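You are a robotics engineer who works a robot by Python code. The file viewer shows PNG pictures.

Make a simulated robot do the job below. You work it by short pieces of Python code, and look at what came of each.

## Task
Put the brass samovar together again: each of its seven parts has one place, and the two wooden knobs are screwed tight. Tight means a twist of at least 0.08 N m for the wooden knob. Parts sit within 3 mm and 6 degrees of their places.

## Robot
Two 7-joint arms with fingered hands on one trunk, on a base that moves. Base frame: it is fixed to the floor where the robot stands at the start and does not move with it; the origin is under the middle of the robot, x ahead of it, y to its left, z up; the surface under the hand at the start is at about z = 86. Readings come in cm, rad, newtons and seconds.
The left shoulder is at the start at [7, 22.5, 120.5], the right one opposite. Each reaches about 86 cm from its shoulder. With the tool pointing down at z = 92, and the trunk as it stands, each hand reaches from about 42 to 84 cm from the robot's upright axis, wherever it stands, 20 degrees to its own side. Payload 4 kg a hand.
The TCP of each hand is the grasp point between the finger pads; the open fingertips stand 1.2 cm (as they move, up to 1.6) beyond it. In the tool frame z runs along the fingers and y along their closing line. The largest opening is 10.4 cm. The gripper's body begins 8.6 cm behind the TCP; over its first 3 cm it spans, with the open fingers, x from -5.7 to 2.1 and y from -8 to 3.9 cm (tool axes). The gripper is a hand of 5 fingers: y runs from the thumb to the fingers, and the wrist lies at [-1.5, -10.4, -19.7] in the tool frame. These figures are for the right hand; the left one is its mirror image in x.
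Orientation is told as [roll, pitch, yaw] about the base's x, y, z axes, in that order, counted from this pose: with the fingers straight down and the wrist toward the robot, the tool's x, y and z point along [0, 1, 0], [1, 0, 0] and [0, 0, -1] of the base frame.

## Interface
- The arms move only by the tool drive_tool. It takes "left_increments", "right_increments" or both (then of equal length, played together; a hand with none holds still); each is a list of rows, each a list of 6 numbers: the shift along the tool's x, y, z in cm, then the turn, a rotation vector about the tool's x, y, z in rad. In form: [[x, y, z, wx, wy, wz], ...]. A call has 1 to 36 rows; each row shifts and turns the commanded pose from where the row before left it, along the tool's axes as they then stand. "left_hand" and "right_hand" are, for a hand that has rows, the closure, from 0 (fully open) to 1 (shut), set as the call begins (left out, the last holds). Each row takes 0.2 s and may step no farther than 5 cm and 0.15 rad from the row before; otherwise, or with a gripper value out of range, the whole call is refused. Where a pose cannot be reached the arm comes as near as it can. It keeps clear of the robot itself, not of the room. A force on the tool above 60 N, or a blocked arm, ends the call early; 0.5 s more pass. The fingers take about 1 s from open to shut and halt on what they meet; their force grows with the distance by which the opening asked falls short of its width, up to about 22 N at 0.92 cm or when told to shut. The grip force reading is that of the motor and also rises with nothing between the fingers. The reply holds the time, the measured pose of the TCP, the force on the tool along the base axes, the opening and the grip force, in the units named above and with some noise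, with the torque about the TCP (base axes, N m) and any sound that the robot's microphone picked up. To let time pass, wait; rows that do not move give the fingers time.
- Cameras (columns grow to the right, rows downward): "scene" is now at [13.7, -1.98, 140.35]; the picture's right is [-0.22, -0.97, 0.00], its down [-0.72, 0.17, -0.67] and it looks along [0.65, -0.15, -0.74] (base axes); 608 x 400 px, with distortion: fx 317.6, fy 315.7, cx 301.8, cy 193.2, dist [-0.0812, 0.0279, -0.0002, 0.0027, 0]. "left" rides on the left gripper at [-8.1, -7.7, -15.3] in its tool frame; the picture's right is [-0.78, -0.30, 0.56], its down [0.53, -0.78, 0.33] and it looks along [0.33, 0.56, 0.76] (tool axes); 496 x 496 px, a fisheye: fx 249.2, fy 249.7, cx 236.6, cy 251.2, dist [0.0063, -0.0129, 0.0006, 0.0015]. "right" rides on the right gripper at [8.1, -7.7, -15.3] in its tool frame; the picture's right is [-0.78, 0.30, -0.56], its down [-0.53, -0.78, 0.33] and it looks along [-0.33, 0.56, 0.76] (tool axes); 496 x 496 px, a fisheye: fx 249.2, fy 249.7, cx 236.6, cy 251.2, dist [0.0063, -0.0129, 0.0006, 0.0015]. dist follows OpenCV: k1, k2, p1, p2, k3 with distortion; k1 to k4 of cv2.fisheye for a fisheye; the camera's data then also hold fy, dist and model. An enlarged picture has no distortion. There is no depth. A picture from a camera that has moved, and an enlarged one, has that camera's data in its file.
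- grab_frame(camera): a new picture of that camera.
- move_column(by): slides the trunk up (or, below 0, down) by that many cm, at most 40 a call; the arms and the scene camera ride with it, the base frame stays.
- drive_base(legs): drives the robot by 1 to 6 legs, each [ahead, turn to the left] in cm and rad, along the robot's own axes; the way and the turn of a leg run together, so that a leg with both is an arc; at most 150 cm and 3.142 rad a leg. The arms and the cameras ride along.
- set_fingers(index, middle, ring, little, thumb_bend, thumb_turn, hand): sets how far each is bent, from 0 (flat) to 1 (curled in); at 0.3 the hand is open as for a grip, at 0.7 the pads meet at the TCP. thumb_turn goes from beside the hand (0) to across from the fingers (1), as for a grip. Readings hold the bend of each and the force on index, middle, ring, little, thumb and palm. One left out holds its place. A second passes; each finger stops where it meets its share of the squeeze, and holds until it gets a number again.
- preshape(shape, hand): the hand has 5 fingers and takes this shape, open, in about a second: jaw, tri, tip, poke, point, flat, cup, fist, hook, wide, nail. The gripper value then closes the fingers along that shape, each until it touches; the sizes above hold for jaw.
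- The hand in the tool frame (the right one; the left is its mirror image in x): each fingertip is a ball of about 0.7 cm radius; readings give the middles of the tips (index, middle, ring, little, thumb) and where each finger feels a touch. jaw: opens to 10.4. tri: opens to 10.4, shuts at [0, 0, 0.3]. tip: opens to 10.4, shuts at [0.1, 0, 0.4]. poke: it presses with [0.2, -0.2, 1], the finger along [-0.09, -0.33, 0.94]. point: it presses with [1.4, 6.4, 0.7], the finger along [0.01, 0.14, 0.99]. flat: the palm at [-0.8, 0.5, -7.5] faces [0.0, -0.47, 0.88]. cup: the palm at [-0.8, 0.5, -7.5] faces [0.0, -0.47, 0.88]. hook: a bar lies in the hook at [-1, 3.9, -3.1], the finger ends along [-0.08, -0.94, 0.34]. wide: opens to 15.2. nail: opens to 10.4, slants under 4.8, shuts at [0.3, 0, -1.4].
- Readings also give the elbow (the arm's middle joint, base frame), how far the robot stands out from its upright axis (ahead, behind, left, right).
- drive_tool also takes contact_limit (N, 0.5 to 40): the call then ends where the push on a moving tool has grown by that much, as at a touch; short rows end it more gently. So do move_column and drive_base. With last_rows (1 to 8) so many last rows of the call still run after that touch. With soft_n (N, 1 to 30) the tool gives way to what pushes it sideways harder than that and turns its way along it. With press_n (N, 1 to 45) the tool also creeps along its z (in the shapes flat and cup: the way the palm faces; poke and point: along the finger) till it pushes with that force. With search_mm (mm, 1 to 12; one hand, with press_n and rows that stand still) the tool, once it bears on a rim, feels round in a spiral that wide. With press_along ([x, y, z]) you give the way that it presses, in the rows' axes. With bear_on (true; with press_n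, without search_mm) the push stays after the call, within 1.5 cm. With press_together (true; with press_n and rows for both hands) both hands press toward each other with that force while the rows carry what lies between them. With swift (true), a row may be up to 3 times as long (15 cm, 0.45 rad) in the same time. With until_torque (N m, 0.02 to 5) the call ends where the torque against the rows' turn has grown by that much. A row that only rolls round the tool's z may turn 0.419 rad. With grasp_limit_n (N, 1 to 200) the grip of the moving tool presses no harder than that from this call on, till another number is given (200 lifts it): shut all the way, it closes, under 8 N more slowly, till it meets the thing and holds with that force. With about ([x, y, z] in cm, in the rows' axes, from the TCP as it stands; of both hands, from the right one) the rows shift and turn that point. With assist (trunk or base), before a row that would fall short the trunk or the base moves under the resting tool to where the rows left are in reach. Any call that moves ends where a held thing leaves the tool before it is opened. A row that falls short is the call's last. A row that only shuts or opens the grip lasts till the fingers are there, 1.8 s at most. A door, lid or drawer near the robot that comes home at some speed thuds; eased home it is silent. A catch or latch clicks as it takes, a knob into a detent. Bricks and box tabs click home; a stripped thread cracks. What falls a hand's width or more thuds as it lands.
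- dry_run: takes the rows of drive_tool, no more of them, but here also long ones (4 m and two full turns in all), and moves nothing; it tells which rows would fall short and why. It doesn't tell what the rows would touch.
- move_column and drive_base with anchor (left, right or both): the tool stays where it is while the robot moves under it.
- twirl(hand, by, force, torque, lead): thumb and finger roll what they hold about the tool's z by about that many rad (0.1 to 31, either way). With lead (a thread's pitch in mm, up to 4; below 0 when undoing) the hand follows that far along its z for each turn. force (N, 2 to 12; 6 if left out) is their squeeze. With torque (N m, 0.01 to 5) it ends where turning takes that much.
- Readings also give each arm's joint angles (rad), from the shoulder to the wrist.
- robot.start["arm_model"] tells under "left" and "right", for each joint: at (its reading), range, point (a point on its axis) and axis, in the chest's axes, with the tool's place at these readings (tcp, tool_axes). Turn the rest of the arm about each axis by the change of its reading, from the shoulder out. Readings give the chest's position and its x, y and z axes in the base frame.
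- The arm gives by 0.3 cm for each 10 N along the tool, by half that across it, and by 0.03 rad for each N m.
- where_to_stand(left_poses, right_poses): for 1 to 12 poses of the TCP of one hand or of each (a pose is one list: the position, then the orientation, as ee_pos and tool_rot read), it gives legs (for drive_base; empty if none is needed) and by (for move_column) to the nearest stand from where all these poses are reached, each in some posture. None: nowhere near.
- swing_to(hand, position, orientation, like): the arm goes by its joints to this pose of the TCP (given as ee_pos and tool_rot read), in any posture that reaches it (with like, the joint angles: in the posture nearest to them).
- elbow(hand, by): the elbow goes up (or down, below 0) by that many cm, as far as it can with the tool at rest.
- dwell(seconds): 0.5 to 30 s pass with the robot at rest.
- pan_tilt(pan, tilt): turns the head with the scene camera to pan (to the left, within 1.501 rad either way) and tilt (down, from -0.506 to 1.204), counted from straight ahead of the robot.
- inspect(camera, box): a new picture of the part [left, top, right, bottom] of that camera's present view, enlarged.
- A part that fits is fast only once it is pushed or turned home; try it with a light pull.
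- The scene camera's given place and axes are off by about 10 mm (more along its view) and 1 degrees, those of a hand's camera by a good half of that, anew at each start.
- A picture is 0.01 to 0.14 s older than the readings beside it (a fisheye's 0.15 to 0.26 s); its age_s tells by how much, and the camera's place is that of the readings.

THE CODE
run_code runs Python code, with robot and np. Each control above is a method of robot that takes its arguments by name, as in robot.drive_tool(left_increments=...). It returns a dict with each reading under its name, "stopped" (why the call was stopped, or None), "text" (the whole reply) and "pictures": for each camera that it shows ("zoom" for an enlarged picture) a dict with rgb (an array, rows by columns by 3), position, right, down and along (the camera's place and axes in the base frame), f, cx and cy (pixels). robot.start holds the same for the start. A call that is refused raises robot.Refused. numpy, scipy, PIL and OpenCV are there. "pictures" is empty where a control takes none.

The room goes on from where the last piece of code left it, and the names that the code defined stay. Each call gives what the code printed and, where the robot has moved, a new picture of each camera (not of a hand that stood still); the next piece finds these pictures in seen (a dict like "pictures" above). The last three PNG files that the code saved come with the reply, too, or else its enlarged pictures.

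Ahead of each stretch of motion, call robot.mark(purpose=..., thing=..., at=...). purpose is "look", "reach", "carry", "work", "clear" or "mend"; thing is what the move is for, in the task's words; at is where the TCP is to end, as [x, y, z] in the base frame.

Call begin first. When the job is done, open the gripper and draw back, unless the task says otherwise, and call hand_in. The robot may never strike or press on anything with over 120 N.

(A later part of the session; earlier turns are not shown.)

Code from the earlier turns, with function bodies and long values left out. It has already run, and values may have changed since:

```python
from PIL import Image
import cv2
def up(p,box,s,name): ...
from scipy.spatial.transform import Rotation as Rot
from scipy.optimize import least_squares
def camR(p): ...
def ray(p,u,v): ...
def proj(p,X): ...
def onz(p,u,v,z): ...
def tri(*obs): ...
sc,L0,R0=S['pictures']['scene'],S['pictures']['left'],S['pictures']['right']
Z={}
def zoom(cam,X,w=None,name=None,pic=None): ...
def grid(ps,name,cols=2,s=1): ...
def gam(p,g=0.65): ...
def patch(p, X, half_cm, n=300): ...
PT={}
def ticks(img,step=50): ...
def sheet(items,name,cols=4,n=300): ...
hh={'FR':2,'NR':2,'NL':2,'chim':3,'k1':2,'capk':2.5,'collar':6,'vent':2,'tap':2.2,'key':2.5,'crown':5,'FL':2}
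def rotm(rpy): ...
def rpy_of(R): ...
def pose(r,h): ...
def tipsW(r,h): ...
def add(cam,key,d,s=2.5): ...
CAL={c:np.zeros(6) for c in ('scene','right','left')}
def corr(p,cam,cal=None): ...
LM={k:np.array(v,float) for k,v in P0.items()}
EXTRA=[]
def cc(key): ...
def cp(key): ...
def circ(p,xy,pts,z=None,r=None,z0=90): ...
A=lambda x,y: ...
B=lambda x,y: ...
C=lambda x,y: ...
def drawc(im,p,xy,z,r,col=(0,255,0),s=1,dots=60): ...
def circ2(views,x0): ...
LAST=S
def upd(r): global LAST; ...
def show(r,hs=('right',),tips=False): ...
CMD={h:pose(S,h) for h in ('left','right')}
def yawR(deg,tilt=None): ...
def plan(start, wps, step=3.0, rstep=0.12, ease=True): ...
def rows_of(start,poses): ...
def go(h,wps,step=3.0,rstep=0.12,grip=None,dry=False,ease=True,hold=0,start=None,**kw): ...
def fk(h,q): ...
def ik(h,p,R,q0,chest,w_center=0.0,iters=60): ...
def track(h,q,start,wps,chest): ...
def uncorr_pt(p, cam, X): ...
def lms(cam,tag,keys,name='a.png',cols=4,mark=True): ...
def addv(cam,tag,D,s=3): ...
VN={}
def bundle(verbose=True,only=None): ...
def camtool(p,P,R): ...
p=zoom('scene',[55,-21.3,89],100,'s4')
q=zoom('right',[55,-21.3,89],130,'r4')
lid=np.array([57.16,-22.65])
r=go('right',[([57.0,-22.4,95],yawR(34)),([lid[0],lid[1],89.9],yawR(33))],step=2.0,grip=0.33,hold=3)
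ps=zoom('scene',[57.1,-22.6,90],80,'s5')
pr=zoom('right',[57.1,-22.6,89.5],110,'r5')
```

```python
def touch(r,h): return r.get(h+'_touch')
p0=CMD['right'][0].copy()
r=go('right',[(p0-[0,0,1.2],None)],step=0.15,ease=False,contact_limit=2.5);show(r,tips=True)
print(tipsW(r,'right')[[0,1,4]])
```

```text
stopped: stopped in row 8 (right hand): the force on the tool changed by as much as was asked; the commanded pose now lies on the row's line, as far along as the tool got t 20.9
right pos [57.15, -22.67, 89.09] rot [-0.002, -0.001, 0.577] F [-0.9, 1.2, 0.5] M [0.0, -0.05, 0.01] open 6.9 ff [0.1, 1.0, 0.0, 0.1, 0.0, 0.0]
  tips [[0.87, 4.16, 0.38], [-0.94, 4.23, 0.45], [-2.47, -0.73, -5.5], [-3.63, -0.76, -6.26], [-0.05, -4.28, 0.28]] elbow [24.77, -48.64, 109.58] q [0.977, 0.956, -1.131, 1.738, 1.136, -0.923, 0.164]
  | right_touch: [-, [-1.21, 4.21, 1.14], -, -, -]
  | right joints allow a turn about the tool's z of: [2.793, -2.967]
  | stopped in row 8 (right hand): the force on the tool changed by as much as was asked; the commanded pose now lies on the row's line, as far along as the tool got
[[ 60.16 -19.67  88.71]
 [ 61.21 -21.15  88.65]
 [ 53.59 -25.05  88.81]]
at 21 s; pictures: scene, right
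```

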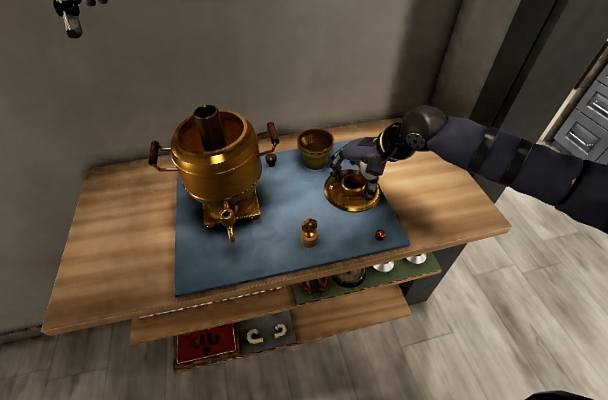

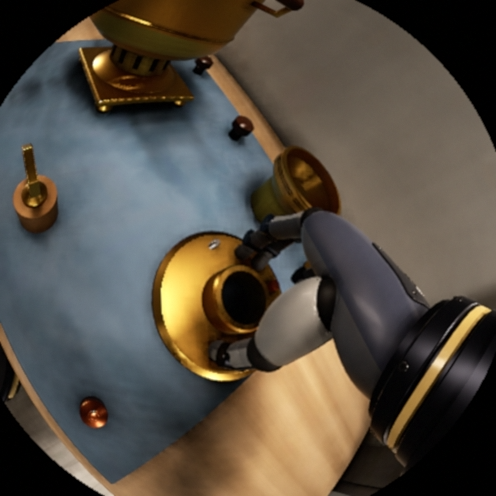

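```python
p0=np.array([lid[0],lid[1],89.09]);CMD['right']=(p0,yawR(33))
def fing(r,h='right'): print('   tips',[r[h+'_fingertips'][i] for i in (0,1,4)],'ff',r[h+'_finger forces'],'touch',r.get(h+'_touch'),'meanF',r.get(h+'_mean force'),'M',r[h+'_moment'])
r=go('right',[(p0+[0,0,0.12],None)],grip=1.0,grasp_limit_n=200,hold=6);show(r);fing(r)
r=go('right',[(p0+[0,0,1.1],None)],step=0.35,hold=3);show(r);fing(r)
ps=zoom('scene',[57.1,-22.6,90],80,'s6');pr=zoom('right',[57.1,-22.6,90],110,'r6')
grid([gam(ps,.7),gam(pr,.7)],'a.png',2)
```

```text
stopped: None t 22.7
right pos [57.2, -22.62, 89.23] rot [0.0, 0.001, 0.578] F [-1.0, -0.2, -0.2] M [0.01, 0.01, 0.05] open 4.2 ff [11.1, 10.1, 0.0, 0.0, 22.3, 0.0]
  | left_mean force: [0.1, 0.19, 0.05]
  | right_mean force: [-0.39, 0.19, 0.26]
  | right_touch: [[0.79, 2.39, 0.38], [-0.79, 2.35, 0.43], -, -, [-0.02, -2.69, 0.36]]
  | right joints allow a turn about the tool's z of: [2.793, -2.967]
   tips [[0.85, 2.74, 0.43], [-0.92, 2.81, 0.41], [0.03, -3.07, 0.3]] ff [11.1, 10.1, 0.0, 0.0, 22.3, 0.0] touch [[0.79, 2.39, 0.38], [-0.79, 2.35, 0.43], None, None, [-0.02, -2.69, 0.36]] meanF [-0.39, 0.19, 0.26] M [0.01, 0.01, 0.05]
stopped: None t 24.2
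right pos [57.3, -22.72, 90.21] rot [0.0, 0.001, 0.578] F [0.5, -0.5, -3.5] M [0.01, 0.03, 0.01] open 4.12 ff [11.3, 10.5, 0.0, 0.1, 21.8, 0.1]
  | left_mean force: [-0.17, 0.24, 0.06]
  | right_mean force: [0.01, -0.24, -2.58]
  | right_touch: [[0.78, 2.36, 0.41], [-0.82, 2.41, 0.4], -, -, [-0.05, -2.59, 0.25]]
  | right joints allow a turn about the tool's z of: [2.793, -2.967]
   tips [[0.78, 2.87, 0.38], [-0.92, 2.81, 0.41], [0.03, -3.07, 0.3]] ff [11.3, 10.5, 0.0, 0.1, 21.8, 0.1] touch [[0.78, 2.36, 0.41], [-0.82, 2.41, 0.4], None, None, [-0.05, -2.59, 0.25]] meanF [0.01, -0.24, -2.58] M [0.01, 0.03, 0.01]
a.png cell 608 496
at 24 s; pictures: scene, right, a.png
```

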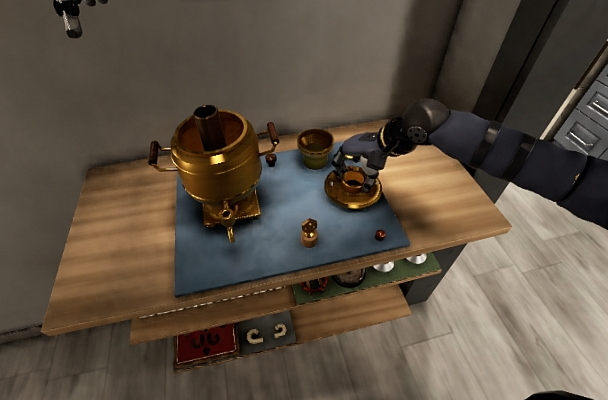

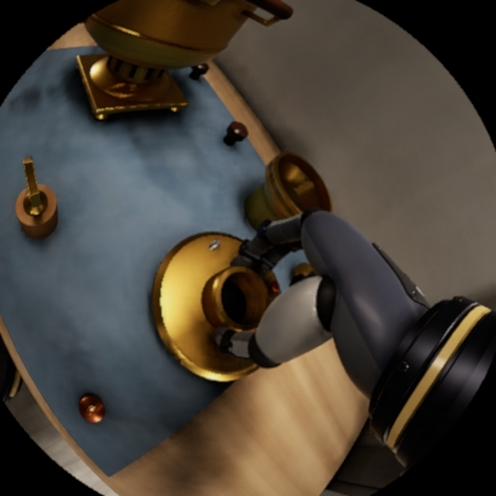

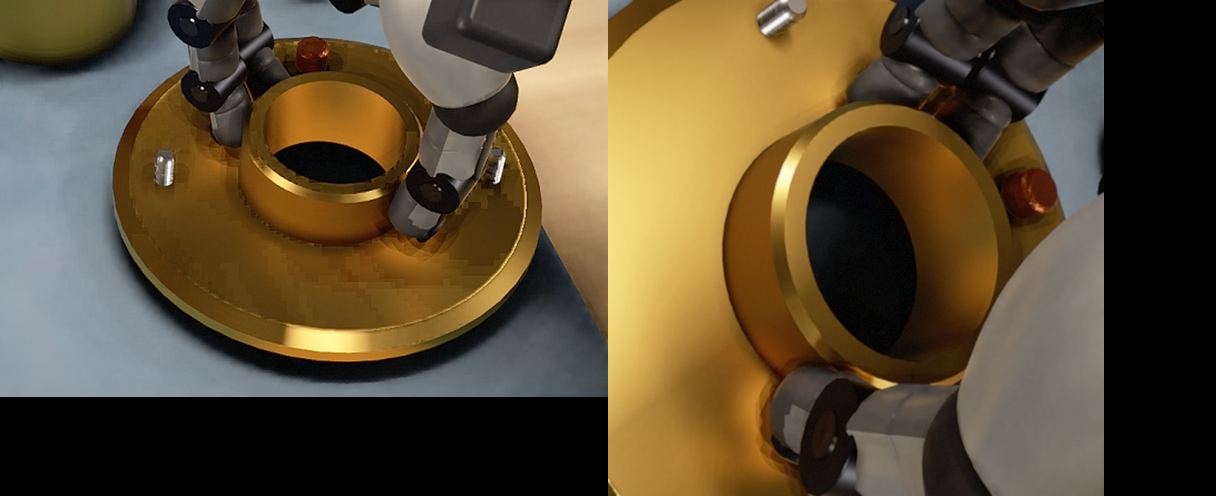

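```python
LIDM={'sL':[0,4.81,1.75],'sR':[0,-4.81,1.75],'nip':[4.81,0,1.55],'collar':[0,0,2.75]}
def fitlid(obs,x0):
    def res(x):
        R=Rot.from_euler('xyz',x[3:],degrees=True).as_matrix()
        return np.concatenate([(proj(p,x[:3]+R@LIDM[k])[0]-uv)/p['f']*np.linalg.norm(x[:3]-p['position']) for p,k,uv in obs])
    s=least_squares(res,x0);return s.x,np.abs(s.fun).max()
ps,pr=cc('s6'),cc('r6')
print(fitlid([(ps,'sL',(164,154)),(ps,'sR',(498,152)),(ps,'nip',(313,45)),(ps,'collar',(335,131)),(pr,'sL',(797-608,5)),(pr,'nip',(1042-608,188)),(pr,'collar',(902-608,241))],[57,-22,88,0,0,-12]))
ps,pr=cc('s5'),cc('r5')
print('before',fitlid([(ps,'sL',(162,182)),(ps,'nip',(306,72)),(ps,'collar',(329,157)),(pr,'sL',(774-608,13)),(pr,'nip',(1013-608,190)),(pr,'collar',(877-608,245))],[57,-22,88,0,0,-12]))
r=upd(robot.dwell(seconds=1.0));fing(r)
ps=zoom('scene',[57.1,-22.6,90],80,'s7');pr=zoom('right',[57.1,-22.6,90],130,'r7')
grid([gam(ps,.7),gam(pr,.7)],'a.png',2)
```

```text
(array([ 57.32, -22.81,  88.17,   0.19,  -0.25, -13.32]), np.float64(0.07162948140031879))
before (array([ 57.05, -22.6 ,  87.26,   1.63,   0.03, -12.65]), np.float64(0.08244827716357518))
   tips [[0.78, 2.87, 0.38], [-0.92, 2.81, 0.41], [0.03, -3.07, 0.3]] ff [11.2, 10.5, 0.1, 0.0, 21.7, 0.0] touch [[0.86, 2.41, 0.39], [-0.92, 2.4, 0.37], None, None, [0.05, -2.63, 0.32]] meanF [0.12, -0.17, -2.48] M [0.01, -0.01, 0.01]
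a.png cell 608 496
at 25 s; pictures: scene, a.png
```

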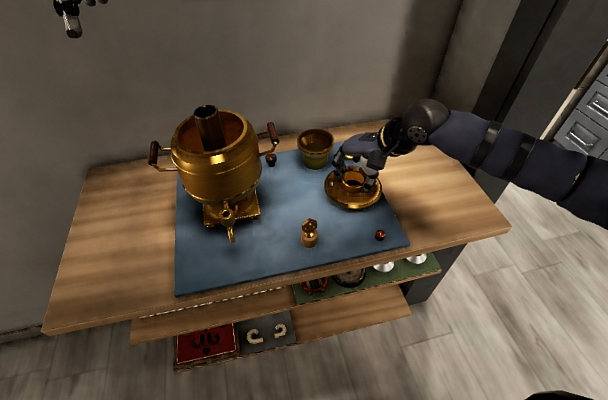

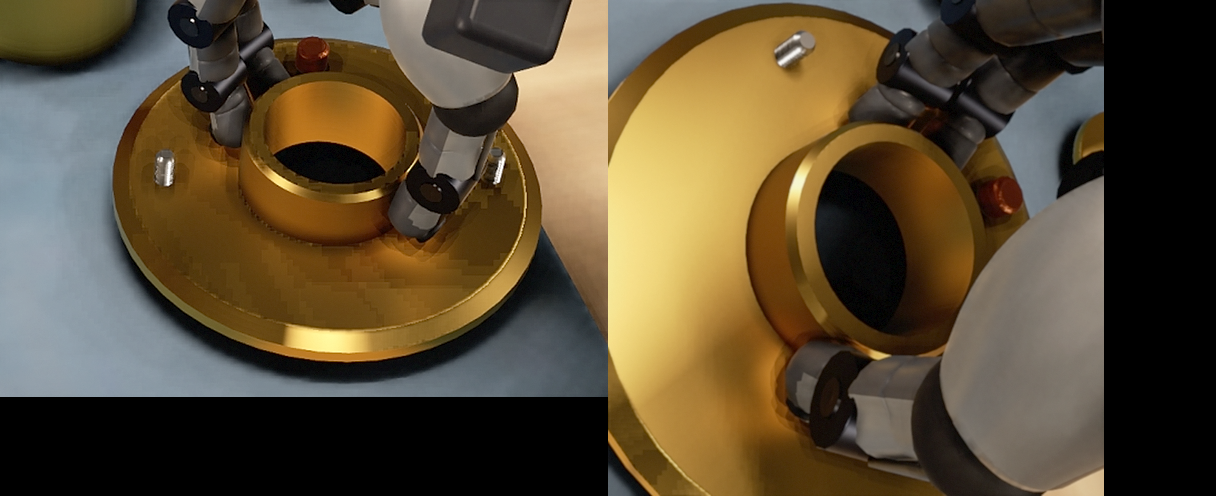

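```python
EXTRA.append(lambda lm:(lm['sL'][2]-0.93-87.97)/0.1)
bundle(only=['chim','NR','vent','key','tap','k1','capk','crown'])
ch=LM['chim']
robot.mark(purpose='carry',thing='lid',at=[float(ch[0]),float(ch[1]),109.2])
r=go('right',[([57.2,-22.3,95],None),([57.3,-19.5,106],yawR(38)),([58.0,-10,114.8],yawR(43)),([ch[0],ch[1],114.2],yawR(46.3))],step=2.0,hold=3);show(r);fing(r)
```

```text
rms 0.51
fix [-1.15 -0.67  0.32 -0.59  0.86  0.15 -1.62 -0.4   0.05  0.74  0.62 -0.52  0.71  0.54 -0.65 -1.25  0.16  0.5   0.73  0.1   0.13 -0.09 -0.12 -0.07]
scene [-0.19  0.39  0.18] [-0.54 -0.4   0.63]
right [-0.08 -0.27 -0.35] [-0.2  -0.12 -0.07]
left [-0.62 -0.1   0.37] [-0.05  0.14  0.38]
NR [ 41.22 -29.17  87.22] [0.09 0.08 0.12]
chim [ 59.38   3.95 110.98] [0.09 0.07 0.09]
k1 [69.57 -6.57 89.8 ] [0.11 0.07 0.11]
capk [ 68.29 -26.02  90.33] [0.12 0.09 0.13]
vent [ 44.03 -23.77  89.05] [0.08 0.07 0.13]
tap [48.18  3.83 98.1 ] [0.08 0.07 0.1 ]
key [ 46.49 -10.2   94.26] [0.07 0.06 0.11]
crown [ 68.37 -17.09  93.56] [0.14 0.09 0.18]
stopped: None t 31.3
right pos [59.49, 4.06, 114.26] rot [0.004, -0.002, 0.807] F [0.8, 0.6, -2.8] M [0.01, 0.02, -0.06] open 3.98 ff [11.1, 10.8, 0.0, 0.0, 20.9, 0.0]
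  | left_mean force: [0.3, -0.3, -0.07]
  | right_mean force: [-0.15, 0.06, -2.67]
  | right_touch: [[0.65, 2.46, 0.38], [-0.69, 2.4, 0.41], -, -, [-0.02, -2.7, 0.23]]
  | right joints allow a turn about the tool's z of: [1.571, -1.222]
   tips [[0.78, 2.87, 0.38], [-0.92, 2.81, 0.41], [-0.08, -3.06, 0.38]] ff [11.1, 10.8, 0.0, 0.0, 20.9, 0.0] touch [[0.65, 2.46, 0.38], [-0.69, 2.4, 0.41], None, None, [-0.02, -2.7, 0.23]] meanF [-0.15, 0.06, -2.67] M [0.01, 0.02, -0.06]
at 31 s; pictures: scene, right
```

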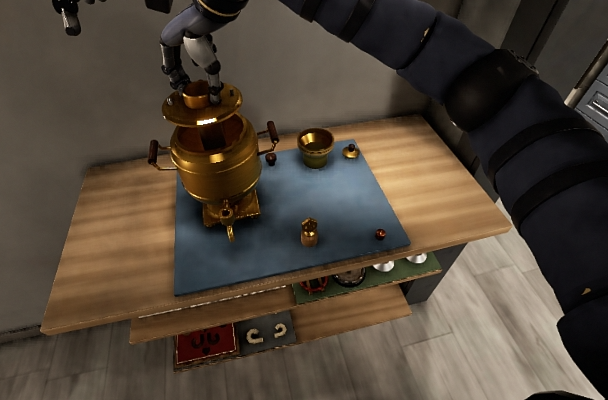

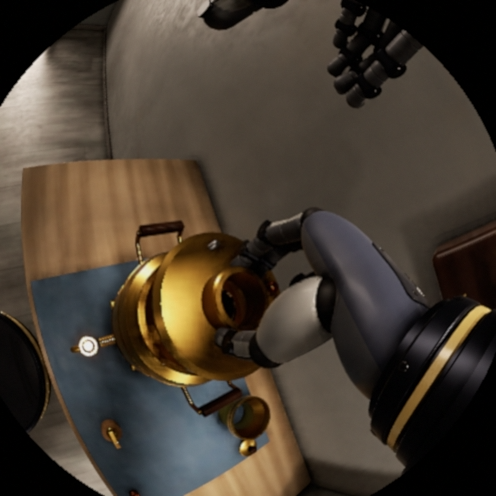

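```python
ps=zoom('scene',[59.4,3.9,111],110,'s8');pr=zoom('right',[59,3.9,112],150,'r8');pl=zoom('left',[59.4,3.9,112],130,'l8')
grid([gam(ps,.7),gam(pr,.7),gam(pl,.7)],'a.png',2)
lms('right','r8',['NL','tap','key','capk'],'b.png')
print(ps['position'],ps['along'],sc['along'],LAST['chest position'],LAST['chest axes'])
```

```text
a.png cell 608 496
b.png cell 300 300
[ 13.73  -1.99 140.01] [ 0.65 -0.15 -0.74] [ 0.65 -0.15 -0.74] [0.04, -0.09, 120.14] [[1.0, 0.0, -0.0004], [0.0, 1.0, 0.0001], [0.0004, -0.0001, 1.0]]
at 31 s; pictures: a.png, b.png
```

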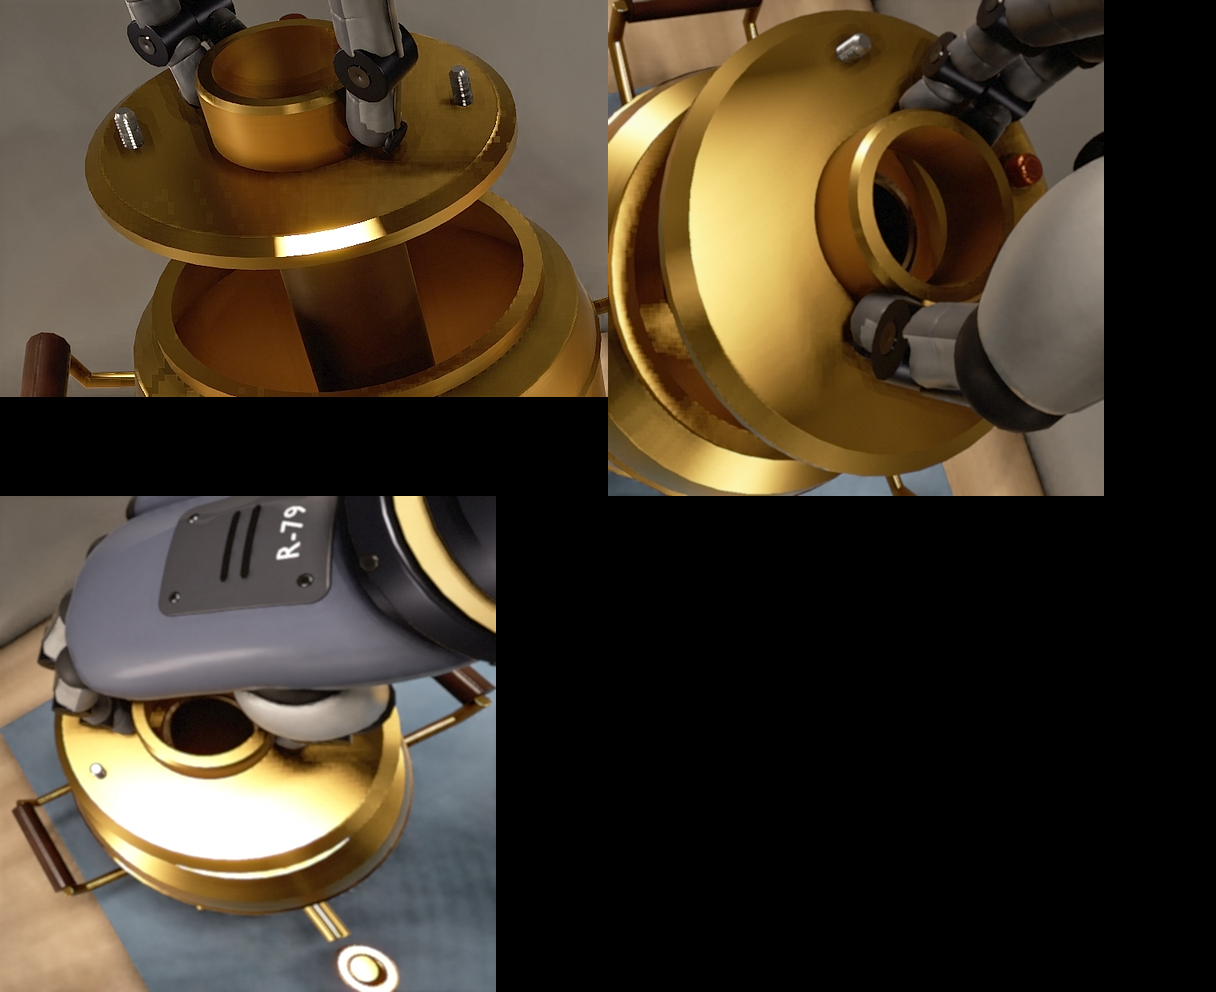

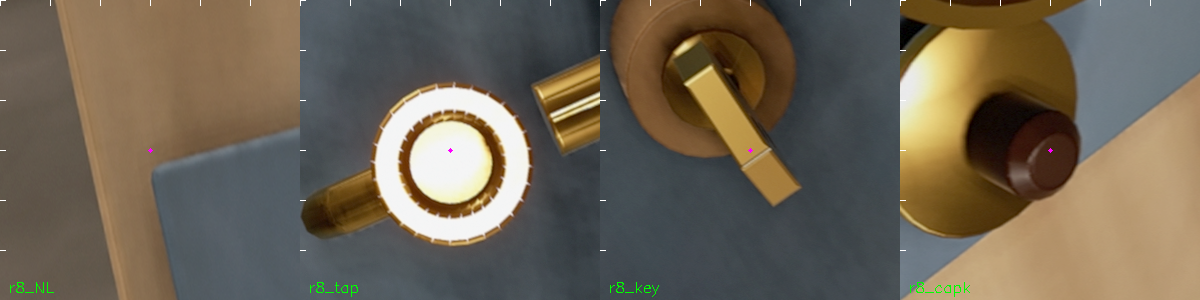

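```python
addv('right','r8',dict(NL=(151,167),tap=(152,163),key=(156,158),capk=(148,158)),3)
bundle(only=['chim','tap','key'])
def cv(key):
    cam={'s':'scene','r':'right','l':'left'}[key[0]];tag=key.split('_')[0]
    p=Z[key] if key in Z else PT[key]
    return corr(p,cam,{cam:CAL[cam]+VN.get(tag,0)})
ps,pr,pl=cv('s8'),cv('r8'),cv('l8')
x,e=fitlid([(ps,'sL',(122,113)),(ps,'sR',(460,70)),(ps,'collar',(277,62)),(pr,'sL',(251,42)),(pr,'nip',(418,167)),(pr,'collar',(330,205)),(pl,'sL',(97,272))],[59,4,112,0,0,0]);print(x,e)
ims=[]
for p in (ps,pr,pl):
    im=gam(p,.7).copy();ch=LM['chim']
    drawc(im,p,ch,ch[2]+.1,1.68,(0,255,255),dots=30);drawc(im,p,ch,107.1,6.16,(0,255,255));drawc(im,p,ch,107.1,5.55,(0,255,255))
    drawc(im,p,x,x[2]+2.75,2.07,(255,0,0),dots=30);drawc(im,p,x,x[2]+.75,5.78,(255,0,0))
    ims.append(im)
grid(ims,'a.png',2)
```

```text
rms 0.52
fix [-1.17 -0.44  0.4  -0.44  0.44  0.17 -1.99 -0.31  0.07  0.66  0.71 -0.57  0.44  0.44 -0.92 -1.31  0.13  0.74  0.82  0.25  0.02 -0.06 -0.   -0.02]
scene [-0.2   0.37  0.24] [-0.55 -0.38  0.65]
right [-0.09 -0.3  -0.37] [-0.22 -0.09 -0.04]
left [-0.58 -0.1   0.39] [-0.04  0.14  0.4 ]
chim [ 59.35   3.91 111.  ] [0.08 0.06 0.09]
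tap [48.17  3.79 98.15] [0.08 0.06 0.1 ]
key [ 46.48 -10.21  94.31] [0.07 0.06 0.1 ]
[ 59.23   4.02 112.23  -0.03   2.76  -0.04] 0.1971328557778828
a.png cell 608 496
at 31 s; pictures: a.png
```

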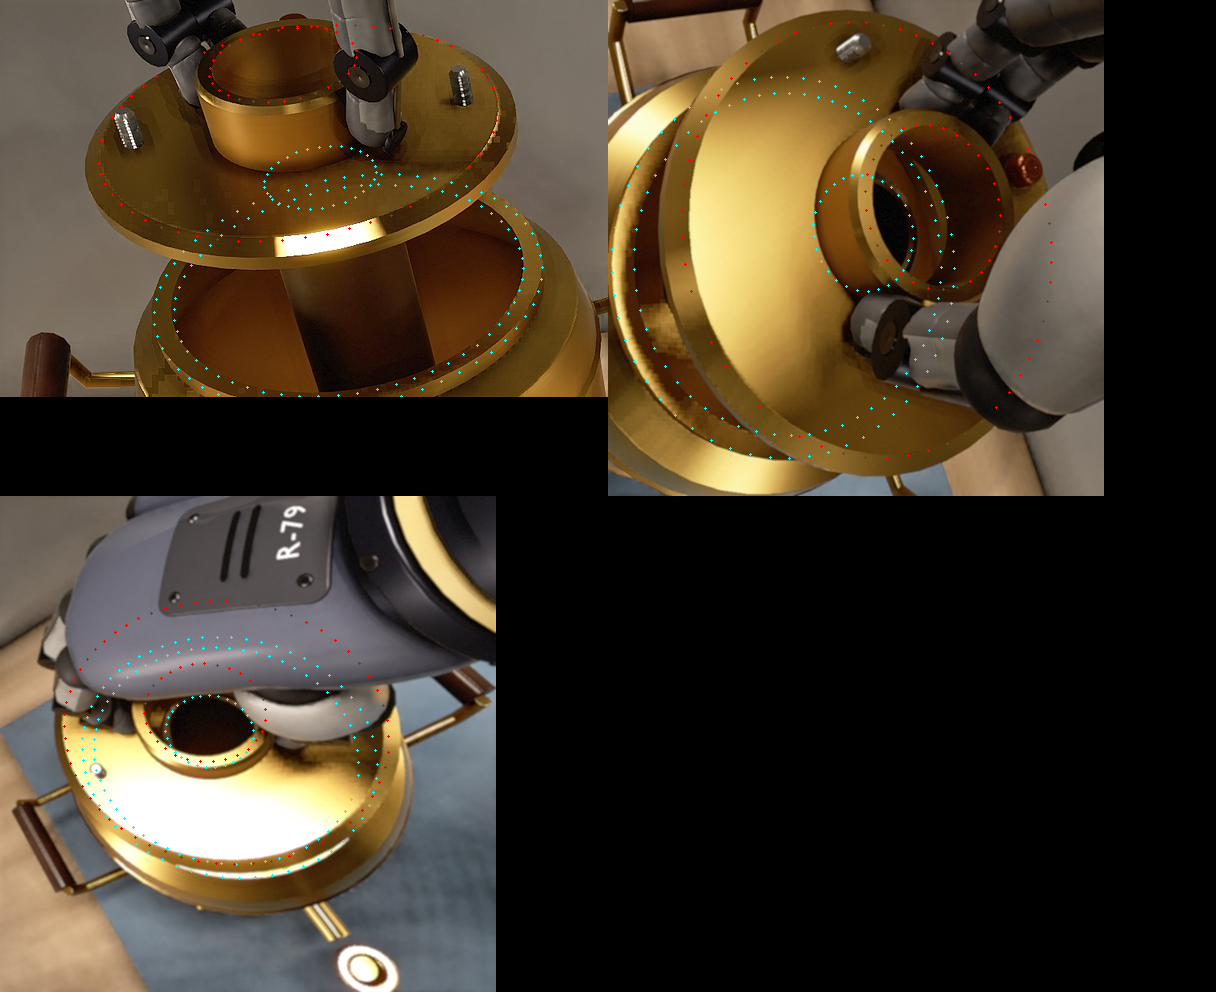

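```python
p0=CMD['right'][0].copy();tg=p0+[-0.07,-0.12,0]
r=go('right',[([tg[0],tg[1],113.4],None),([tg[0],tg[1],108.7],None)],step=0.35,ease=False,contact_limit=4);show(r);fing(r)
```

```text
stopped: stopped in row 16 (right hand): the force on the tool changed by as much as was asked; the commanded pose now lies on the row's line, as far along as the tool got t 35.2
right pos [59.49, 3.93, 109.21] rot [0.004, -0.002, 0.807] F [1.1, -0.3, -1.1] M [0.0, -0.02, 0.01] open 3.99 ff [11.6, 10.4, 0.0, 0.0, 20.9, 0.0]
  | right_touch: [[0.65, 2.39, 0.44], [-0.82, 2.36, 0.35], -, -, [-0.03, -2.63, 0.32]]
  | right joints allow a turn about the tool's z of: [1.571, -1.396]
  | stopped in row 16 (right hand): the force on the tool changed by as much as was asked; the commanded pose now lies on the row's line, as far along as the tool got
   tips [[0.78, 2.87, 0.38], [-0.92, 2.81, 0.41], [0.05, -3.13, 0.38]] ff [11.6, 10.4, 0.0, 0.0, 20.9, 0.0] touch [[0.65, 2.39, 0.44], [-0.82, 2.36, 0.35], None, None, [-0.03, -2.63, 0.32]] meanF None M [0.0, -0.02, 0.01]
at 35 s; pictures: scene, right
```

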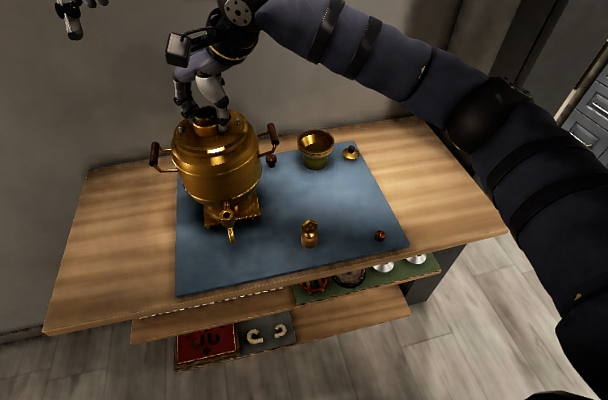

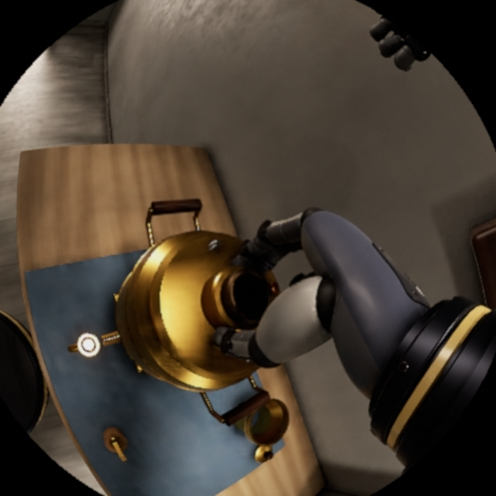

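```python
robot.mark(purpose='work',thing='lid',at=[59.4,3.9,109.1])
CMD['right']=(np.array([tg[0],tg[1],109.2]),yawR(46.3))
r=upd(robot.drive_tool(right_increments=[[0]*6]*4,press_n=6));show(r);fing(r)
ps=zoom('scene',[59.4,3.9,108],110,'s9');pr=zoom('right',[57,3.9,108],170,'r9')
grid([gam(ps,.7),gam(pr,.7)],'a.png',2)
```

```text
stopped: None t 36.2
right pos [59.49, 3.91, 109.17] rot [0.002, -0.004, 0.807] F [0.0, 0.4, 3.8] M [-0.03, 0.02, -0.02] open 4.0 ff [11.6, 10.4, 0.1, 0.1, 21.3, 0.0]
  | left_mean force: [0.24, 0.24, -0.05]
  | right_mean force: [0.19, 0.28, 1.77]
  | right_touch: [[0.65, 2.44, 0.39], [-0.83, 2.39, 0.37], -, -, [0.05, -2.68, 0.31]]
  | right joints allow a turn about the tool's z of: [1.571, -1.396]
   tips [[0.78, 2.87, 0.38], [-0.92, 2.81, 0.41], [0.05, -3.13, 0.38]] ff [11.6, 10.4, 0.1, 0.1, 21.3, 0.0] touch [[0.65, 2.44, 0.39], [-0.83, 2.39, 0.37], None, None, [0.05, -2.68, 0.31]] meanF [0.19, 0.28, 1.77] M [-0.03, 0.02, -0.02]
a.png cell 608 496
at 36 s; pictures: scene, a.png
```

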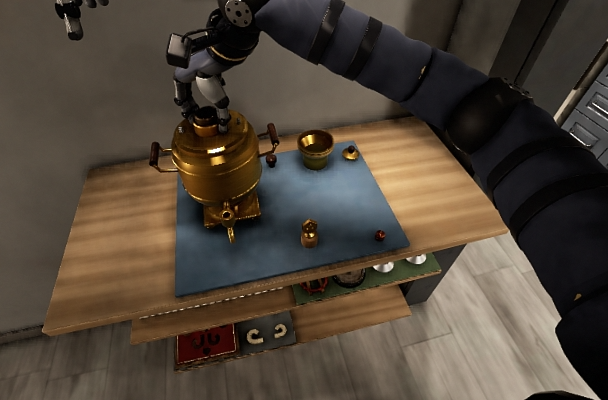

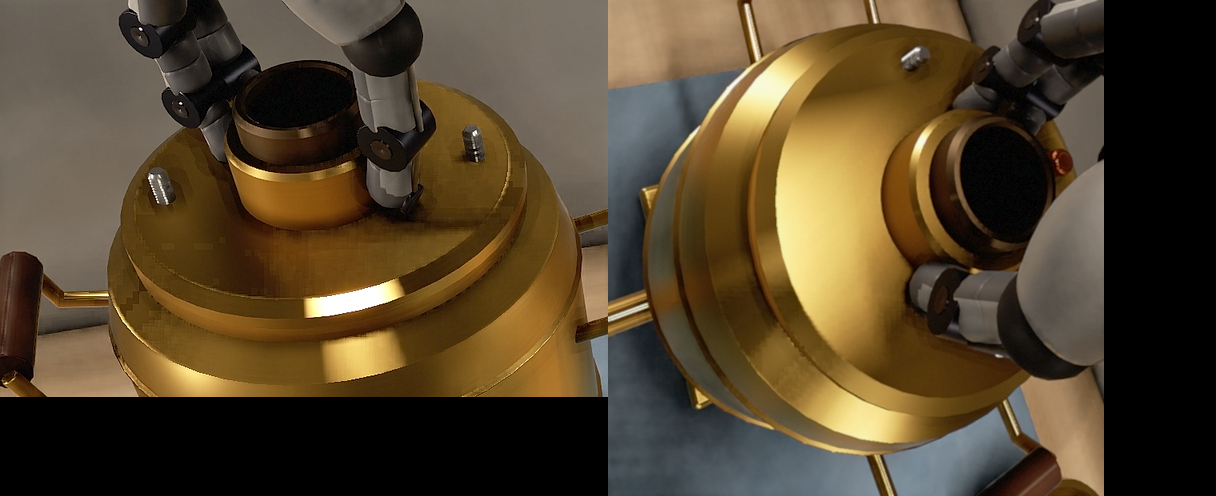

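```python
robot.mark(purpose='clear',thing='lid',at=[59.4,3.9,113.5])
p0=np.array([tg[0],tg[1],109.2]);CMD['right']=(p0,yawR(46.3))
r=go('right',[(p0+[0,0,0.15],None)],grip=0.33,hold=2);show(r)
v=LM['vent']
robot.mark(purpose='reach',thing='vent cap',at=[float(v[0]),float(v[1]),88.5])
r=go('right',[(p0+[0,0,4.5],None),([52,-12,112],yawR(54)),([v[0],v[1],95],yawR(62))],step=3.2);show(r)
r=upd(robot.preshape(shape='tip',hand='right'));show(r,tips=True)
print(CMD['right'][0])
```

```text
stopped: None t 37.3
right pos [59.37, 3.92, 109.06] rot [0.004, -0.004, 0.807] F [0.1, 1.1, -0.1] M [-0.01, -0.01, 0.02] open 7.05 ff [0.1, 0.1, 0.0, 0.0, 0.0, 0.0]
  | left_mean force: [0.01, 0.25, -0.12]
  | right_mean force: [-0.32, -0.21, 1.45]
  | right joints allow a turn about the tool's z of: [1.571, -1.396]
stopped: None t 41.4
right pos [44.08, -23.85, 94.67] rot [-0.007, 0.0, 1.078] F [0.1, -0.5, 0.2] M [-0.04, 0.04, -0.01] open 7.01 ff [0.1, 0.0, 0.0, 0.1, 0.1, 0.0]
  | right joints allow a turn about the tool's z of: [2.793, -2.967]
stopped: None t 42.3
right pos [44.09, -23.88, 94.65] rot [-0.005, 0.0, 1.076] F [0.0, 0.3, -0.9] M [0.0, 0.0, 0.05] open 9.79 ff [0.0, 0.1, 0.1, 0.0, 0.0, 0.1]
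  tips [[0.11, 5.81, 0.2], [-0.9, -0.34, -4.61], [-2.49, -0.74, -5.51], [-3.61, -0.84, -6.24], [-0.08, -5.88, 0.17]] elbow [16.29, -53.43, 114.0] q [0.834, 1.262, -0.941, 2.086, 1.576, -0.991, -0.389]
[ 44.02 -23.75  95.  ]
at 42 s; pictures: scene, right
```

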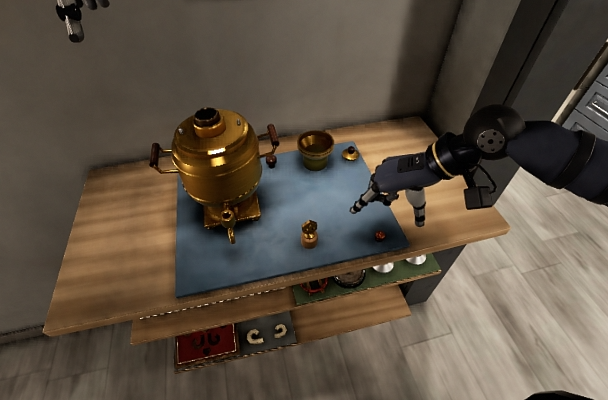

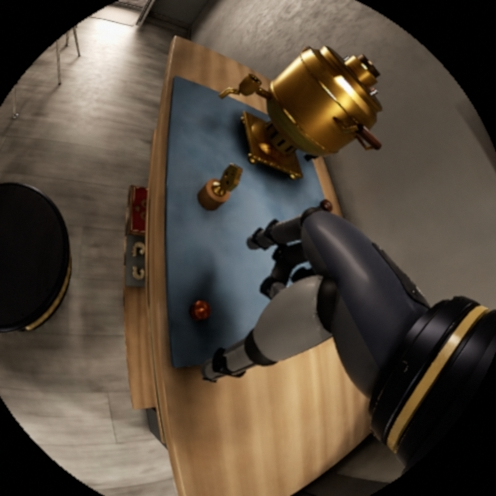

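```python
def sync(h): CMD[h]=pose(LAST,h)
sync('right')
ch=LM['chim']
LM['SL']=ch*[1,1,0]+[0,4.81,108.85];LM['SR']=ch*[1,1,0]+[0,-4.81,108.85];LM['NIP']=ch*[1,1,0]+[4.81,0,108.65]
hh.update(SL=1.2,SR=1.2,NIP=1.5,chim=3)
lms('right','r10',['vent','key','NR','NL'],'a.png')
lms('left','l10',['SL','SR','NIP','chim'],'b.png')
lms('scene','s10',['SL','SR','NIP','chim','vent','tap','key','k1'],'c.png')
```

```text
a.png cell 300 300
b.png cell 300 300
c.png cell 300 300
at 46 s; pictures: a.png, b.png, c.png
```

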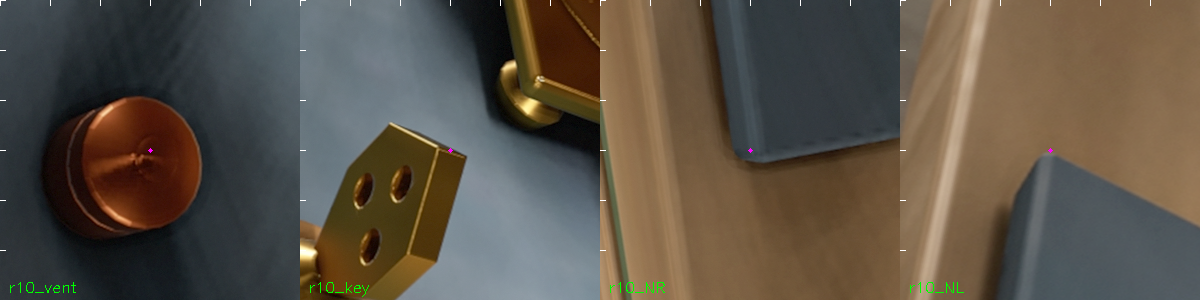

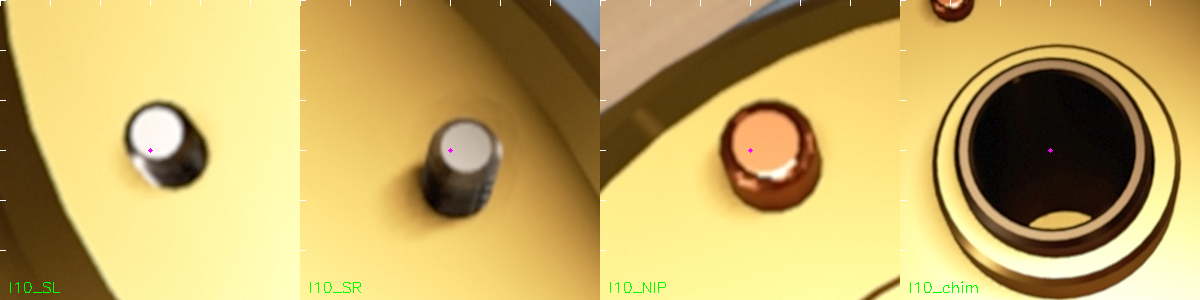

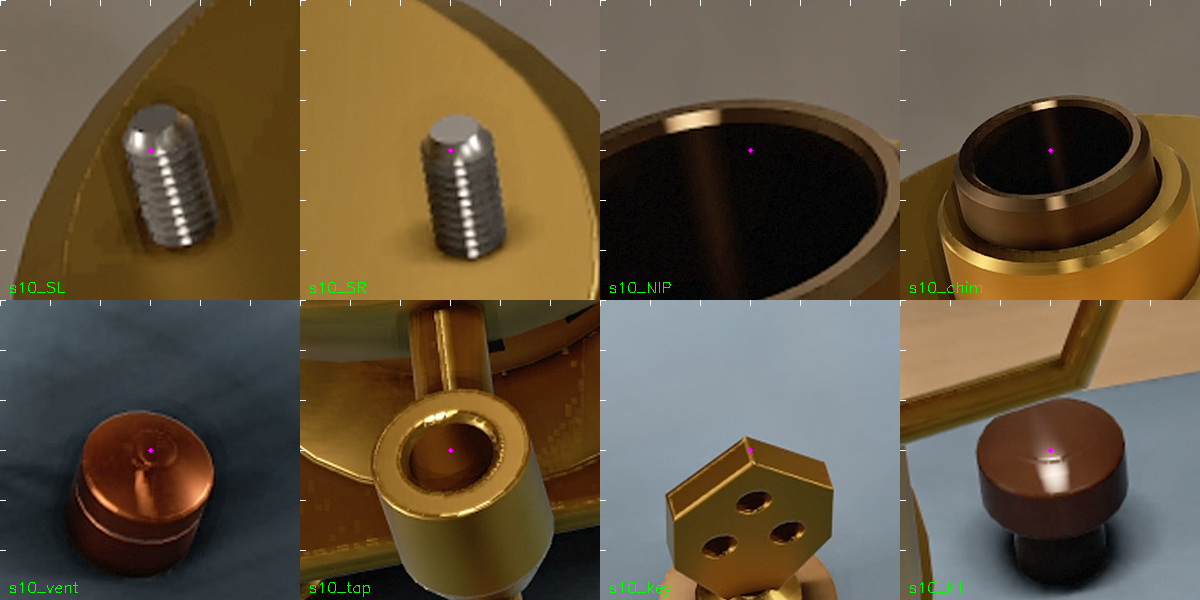

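```python
addv('right','r10',dict(vent=(156,160),key=(152,153),NR=(158,161),NL=(151,152)),4)
addv('left','l10',dict(SL=(156,132),SR=(165,145),NIP=(166,140),chim=(152,148)),3)
addv('scene','s10',dict(SL=(153,120),SR=(154,130),chim=(151,146),vent=(153,148),tap=(151,153),key=(149,150),k1=(151,146)),3)
EXTRA.append(lambda lm:np.r_[(lm['SL'][2]-lm['SR'][2])/.04,(lm['SL'][2]-lm['NIP'][2]-0.2)/.05,(np.linalg.norm(lm['SL']-lm['SR'])-np.linalg.norm(lm['sL']-lm['sR']))/.04])
bundle(only=['chim','tap','key','vent','SL','SR','NIP','NR','k1'])
v=LM['vent'].copy();mat=LM['NR'][2]
r=go('right',[([v[0],v[1],mat+1.45],yawR(62))],step=1.6,grip=0.66,hold=3);show(r,tips=True)
print(tipsW(r,'right')[[0,4]])
ps=zoom('scene',v,70,'s11');pr=zoom('right',v-[0,0,.7],80,'r11')
grid([gam(ps,.6),gam(pr,.6)],'a.png',2)
```

```text
rms 0.51
fix [-1.16 -0.47  0.21 -0.23  0.57  0.1  -1.96 -0.27  0.18  0.62  0.78 -0.52  0.39  0.19 -1.06 -1.51  0.14  0.71  0.61  0.47  0.05 -0.16  0.07  0.19]
scene [-0.14  0.35  0.28] [-0.57 -0.42  0.58]
right [-0.07 -0.29 -0.31] [-0.19 -0.14 -0.08]
left [-0.58 -0.11  0.4 ] [-0.09  0.11  0.35]
NR [ 41.27 -29.2   87.23] [0.07 0.06 0.1 ]
chim [ 59.38   3.89 110.97] [0.08 0.06 0.08]
k1 [69.56 -6.61 89.82] [0.09 0.06 0.1 ]
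vent [ 44.07 -23.8   89.07] [0.07 0.05 0.11]
tap [48.18  3.77 98.09] [0.07 0.05 0.09]
key [ 46.52 -10.24  94.27] [0.07 0.05 0.09]
SL [ 59.43   8.65 109.02] [0.1  0.06 0.09]
SR [ 59.31  -0.95 109.02] [0.1  0.05 0.09]
NIP [ 64.12   3.78 108.82] [0.11 0.07 0.11]
stopped: None t 49.6
right pos [44.02, -23.58, 88.74] rot [0.001, 0.004, 1.085] F [0.4, 0.4, -0.2] M [0.02, -0.02, 0.03] open 3.23 ff [0.1, 0.0, 0.0, 0.1, 0.0, 0.0]
  tips [[-0.02, 2.48, 0.48], [-0.93, -0.37, -4.72], [-2.49, -0.74, -5.51], [-3.73, -0.79, -6.09], [-0.09, -2.5, 0.39]] elbow [16.71, -53.06, 112.44] q [0.782, 1.227, -1.052, 2.023, 1.511, -0.871, -0.447]
  | left_mean force: [0.25, 0.32, -0.07]
  | right_mean force: [0.08, -0.17, 0.39]
  | right joints allow a turn about the tool's z of: [2.793, -2.967]
[[ 45.19 -21.4   88.25]
 [ 42.93 -25.83  88.36]]
a.png cell 608 496
at 50 s; pictures: scene, right, a.png
```

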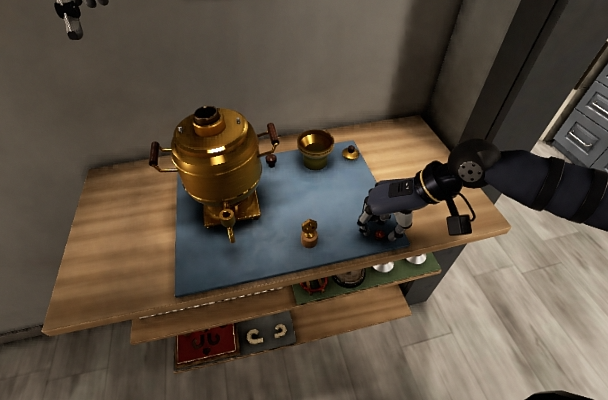

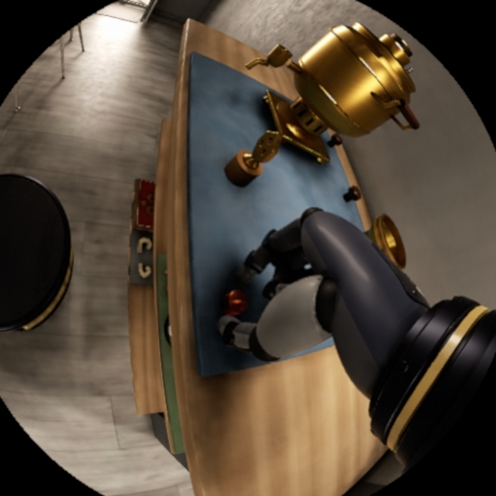

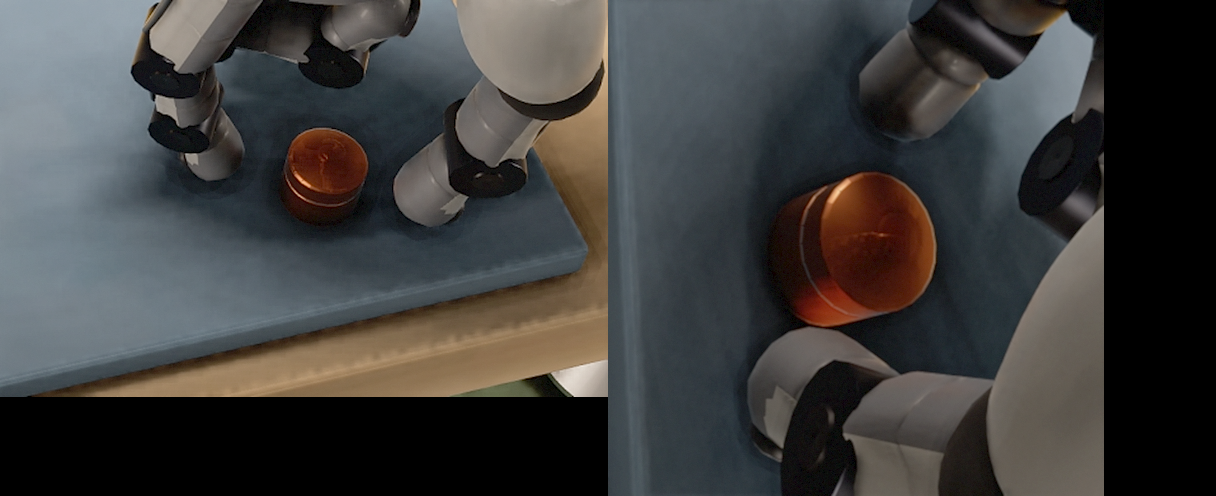

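```python
ps,pr=cv('s11'),cv('r11')
I=tri((ps,211,149),(pr,297,95));Tm=tri((ps,428,190),(pr,194,383));V=tri((ps,327,161),(pr,270,243))
print(I,Tm,V)
R=CMD['right'][1];mid=(I[0]+Tm[0])/2;print('cap rim centre from tip middle, tool axes',R.T@(V[0]-mid),'mid',mid)
print('PIP',tri((ps,165,72),(pr,440,20)),'DIP',tri((ps,178,130),(pr,335,0)))
```

```text
(array([ 45.41, -21.56,  87.88]), [0.06, 0.06]) (array([ 42.56, -25.48,  89.03]), [0.04, 0.04]) (array([ 44.12, -23.77,  88.58]), [0.0, 0.0])
cap rim centre from tip middle, tool axes [-0.24 -0.16 -0.13] mid [ 43.99 -23.52  88.45]
PIP (array([ 46.87, -20.76,  89.38]), [0.02, 0.02]) DIP (array([ 45.31, -20.53,  89.14]), [0.07, 0.07])
at 50 s; pictures: none, as the robot has not moved
```

```python
p0=CMD['right'][0]+[0.04,-0.18,-0.2]
r=go('right',[(p0,None)],hold=1);show(r)
r=go('right',[(p0,None)],grip=1.0,grasp_limit_n=7,hold=3);show(r);fing(r)
robot.mark(purpose='carry',thing='vent cap',at=[64.1,3.8,109.4])
r=go('right',[(p0+[0,0,1.5],None)],step=0.6,hold=2);show(r);fing(r)
ps=zoom('scene',v+[0,0,1.5],60,'s12');pr=zoom('right',v+[0,0,.8],80,'r12')
grid([gam(ps,.6),gam(pr,.6)],'a.png',2)
```

```text
stopped: None t 50.1
right pos [44.19, -23.85, 88.59] rot [0.003, 0.004, 1.085] F [-0.4, -1.3, -0.4] M [0.01, -0.02, -0.03] open 3.24 ff [0.0, 0.1, 0.0, 0.0, 0.1, 0.0]
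  | right joints allow a turn about the tool's z of: [2.793, -2.967]
stopped: None t 52.2
right pos [44.2, -23.84, 88.59] rot [0.001, 0.004, 1.085] F [-0.4, 0.3, 0.4] M [0.02, -0.02, 0.01] open 1.3 ff [6.7, 0.0, 0.1, 0.0, 6.7, 0.0]
  | left_mean force: [0.0, 0.12, -0.05]
  | right_mean force: [-0.23, -0.11, 0.08]
  | right_touch: [[0.14, 1.02, 0.44], -, -, -, [0.01, -0.75, 0.27]]
  | right joints allow a turn about the tool's z of: [2.793, -2.967]
   tips [[-0.01, 1.34, 0.32], [-0.78, -0.29, -5.52], [0.02, -1.3, 0.31]] ff [6.7, 0.0, 0.1, 0.0, 6.7, 0.0] touch [[0.14, 1.02, 0.44], None, None, None, [0.01, -0.75, 0.27]] meanF [-0.23, -0.11, 0.08] M [0.02, -0.02, 0.01]
stopped: None t 53.6
right pos [44.07, -23.88, 89.98] rot [0.001, 0.004, 1.085] F [0.2, 0.3, -1.0] M [-0.01, -0.01, -0.03] open 1.3 ff [6.9, 0.1, 0.0, 0.0, 6.8, 0.1]
  | left_mean force: [0.13, -0.3, -0.03]
  | right_mean force: [-0.18, -0.21, -0.01]
  | right_touch: [[0.11, 0.99, 0.37], -, -, -, [-0.04, -0.82, 0.31]]
  | right joints allow a turn about the tool's z of: [2.793, -2.967]
   tips [[-0.01, 1.34, 0.32], [-0.78, -0.22, -5.82], [0.02, -1.3, 0.31]] ff [6.9, 0.1, 0.0, 0.0, 6.8, 0.1] touch [[0.11, 0.99, 0.37], None, None, None, [-0.04, -0.82, 0.31]] meanF [-0.18, -0.21, -0.01] M [-0.01, -0.01, -0.03]
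a.png cell 608 496
at 54 s; pictures: scene, right, a.png
```

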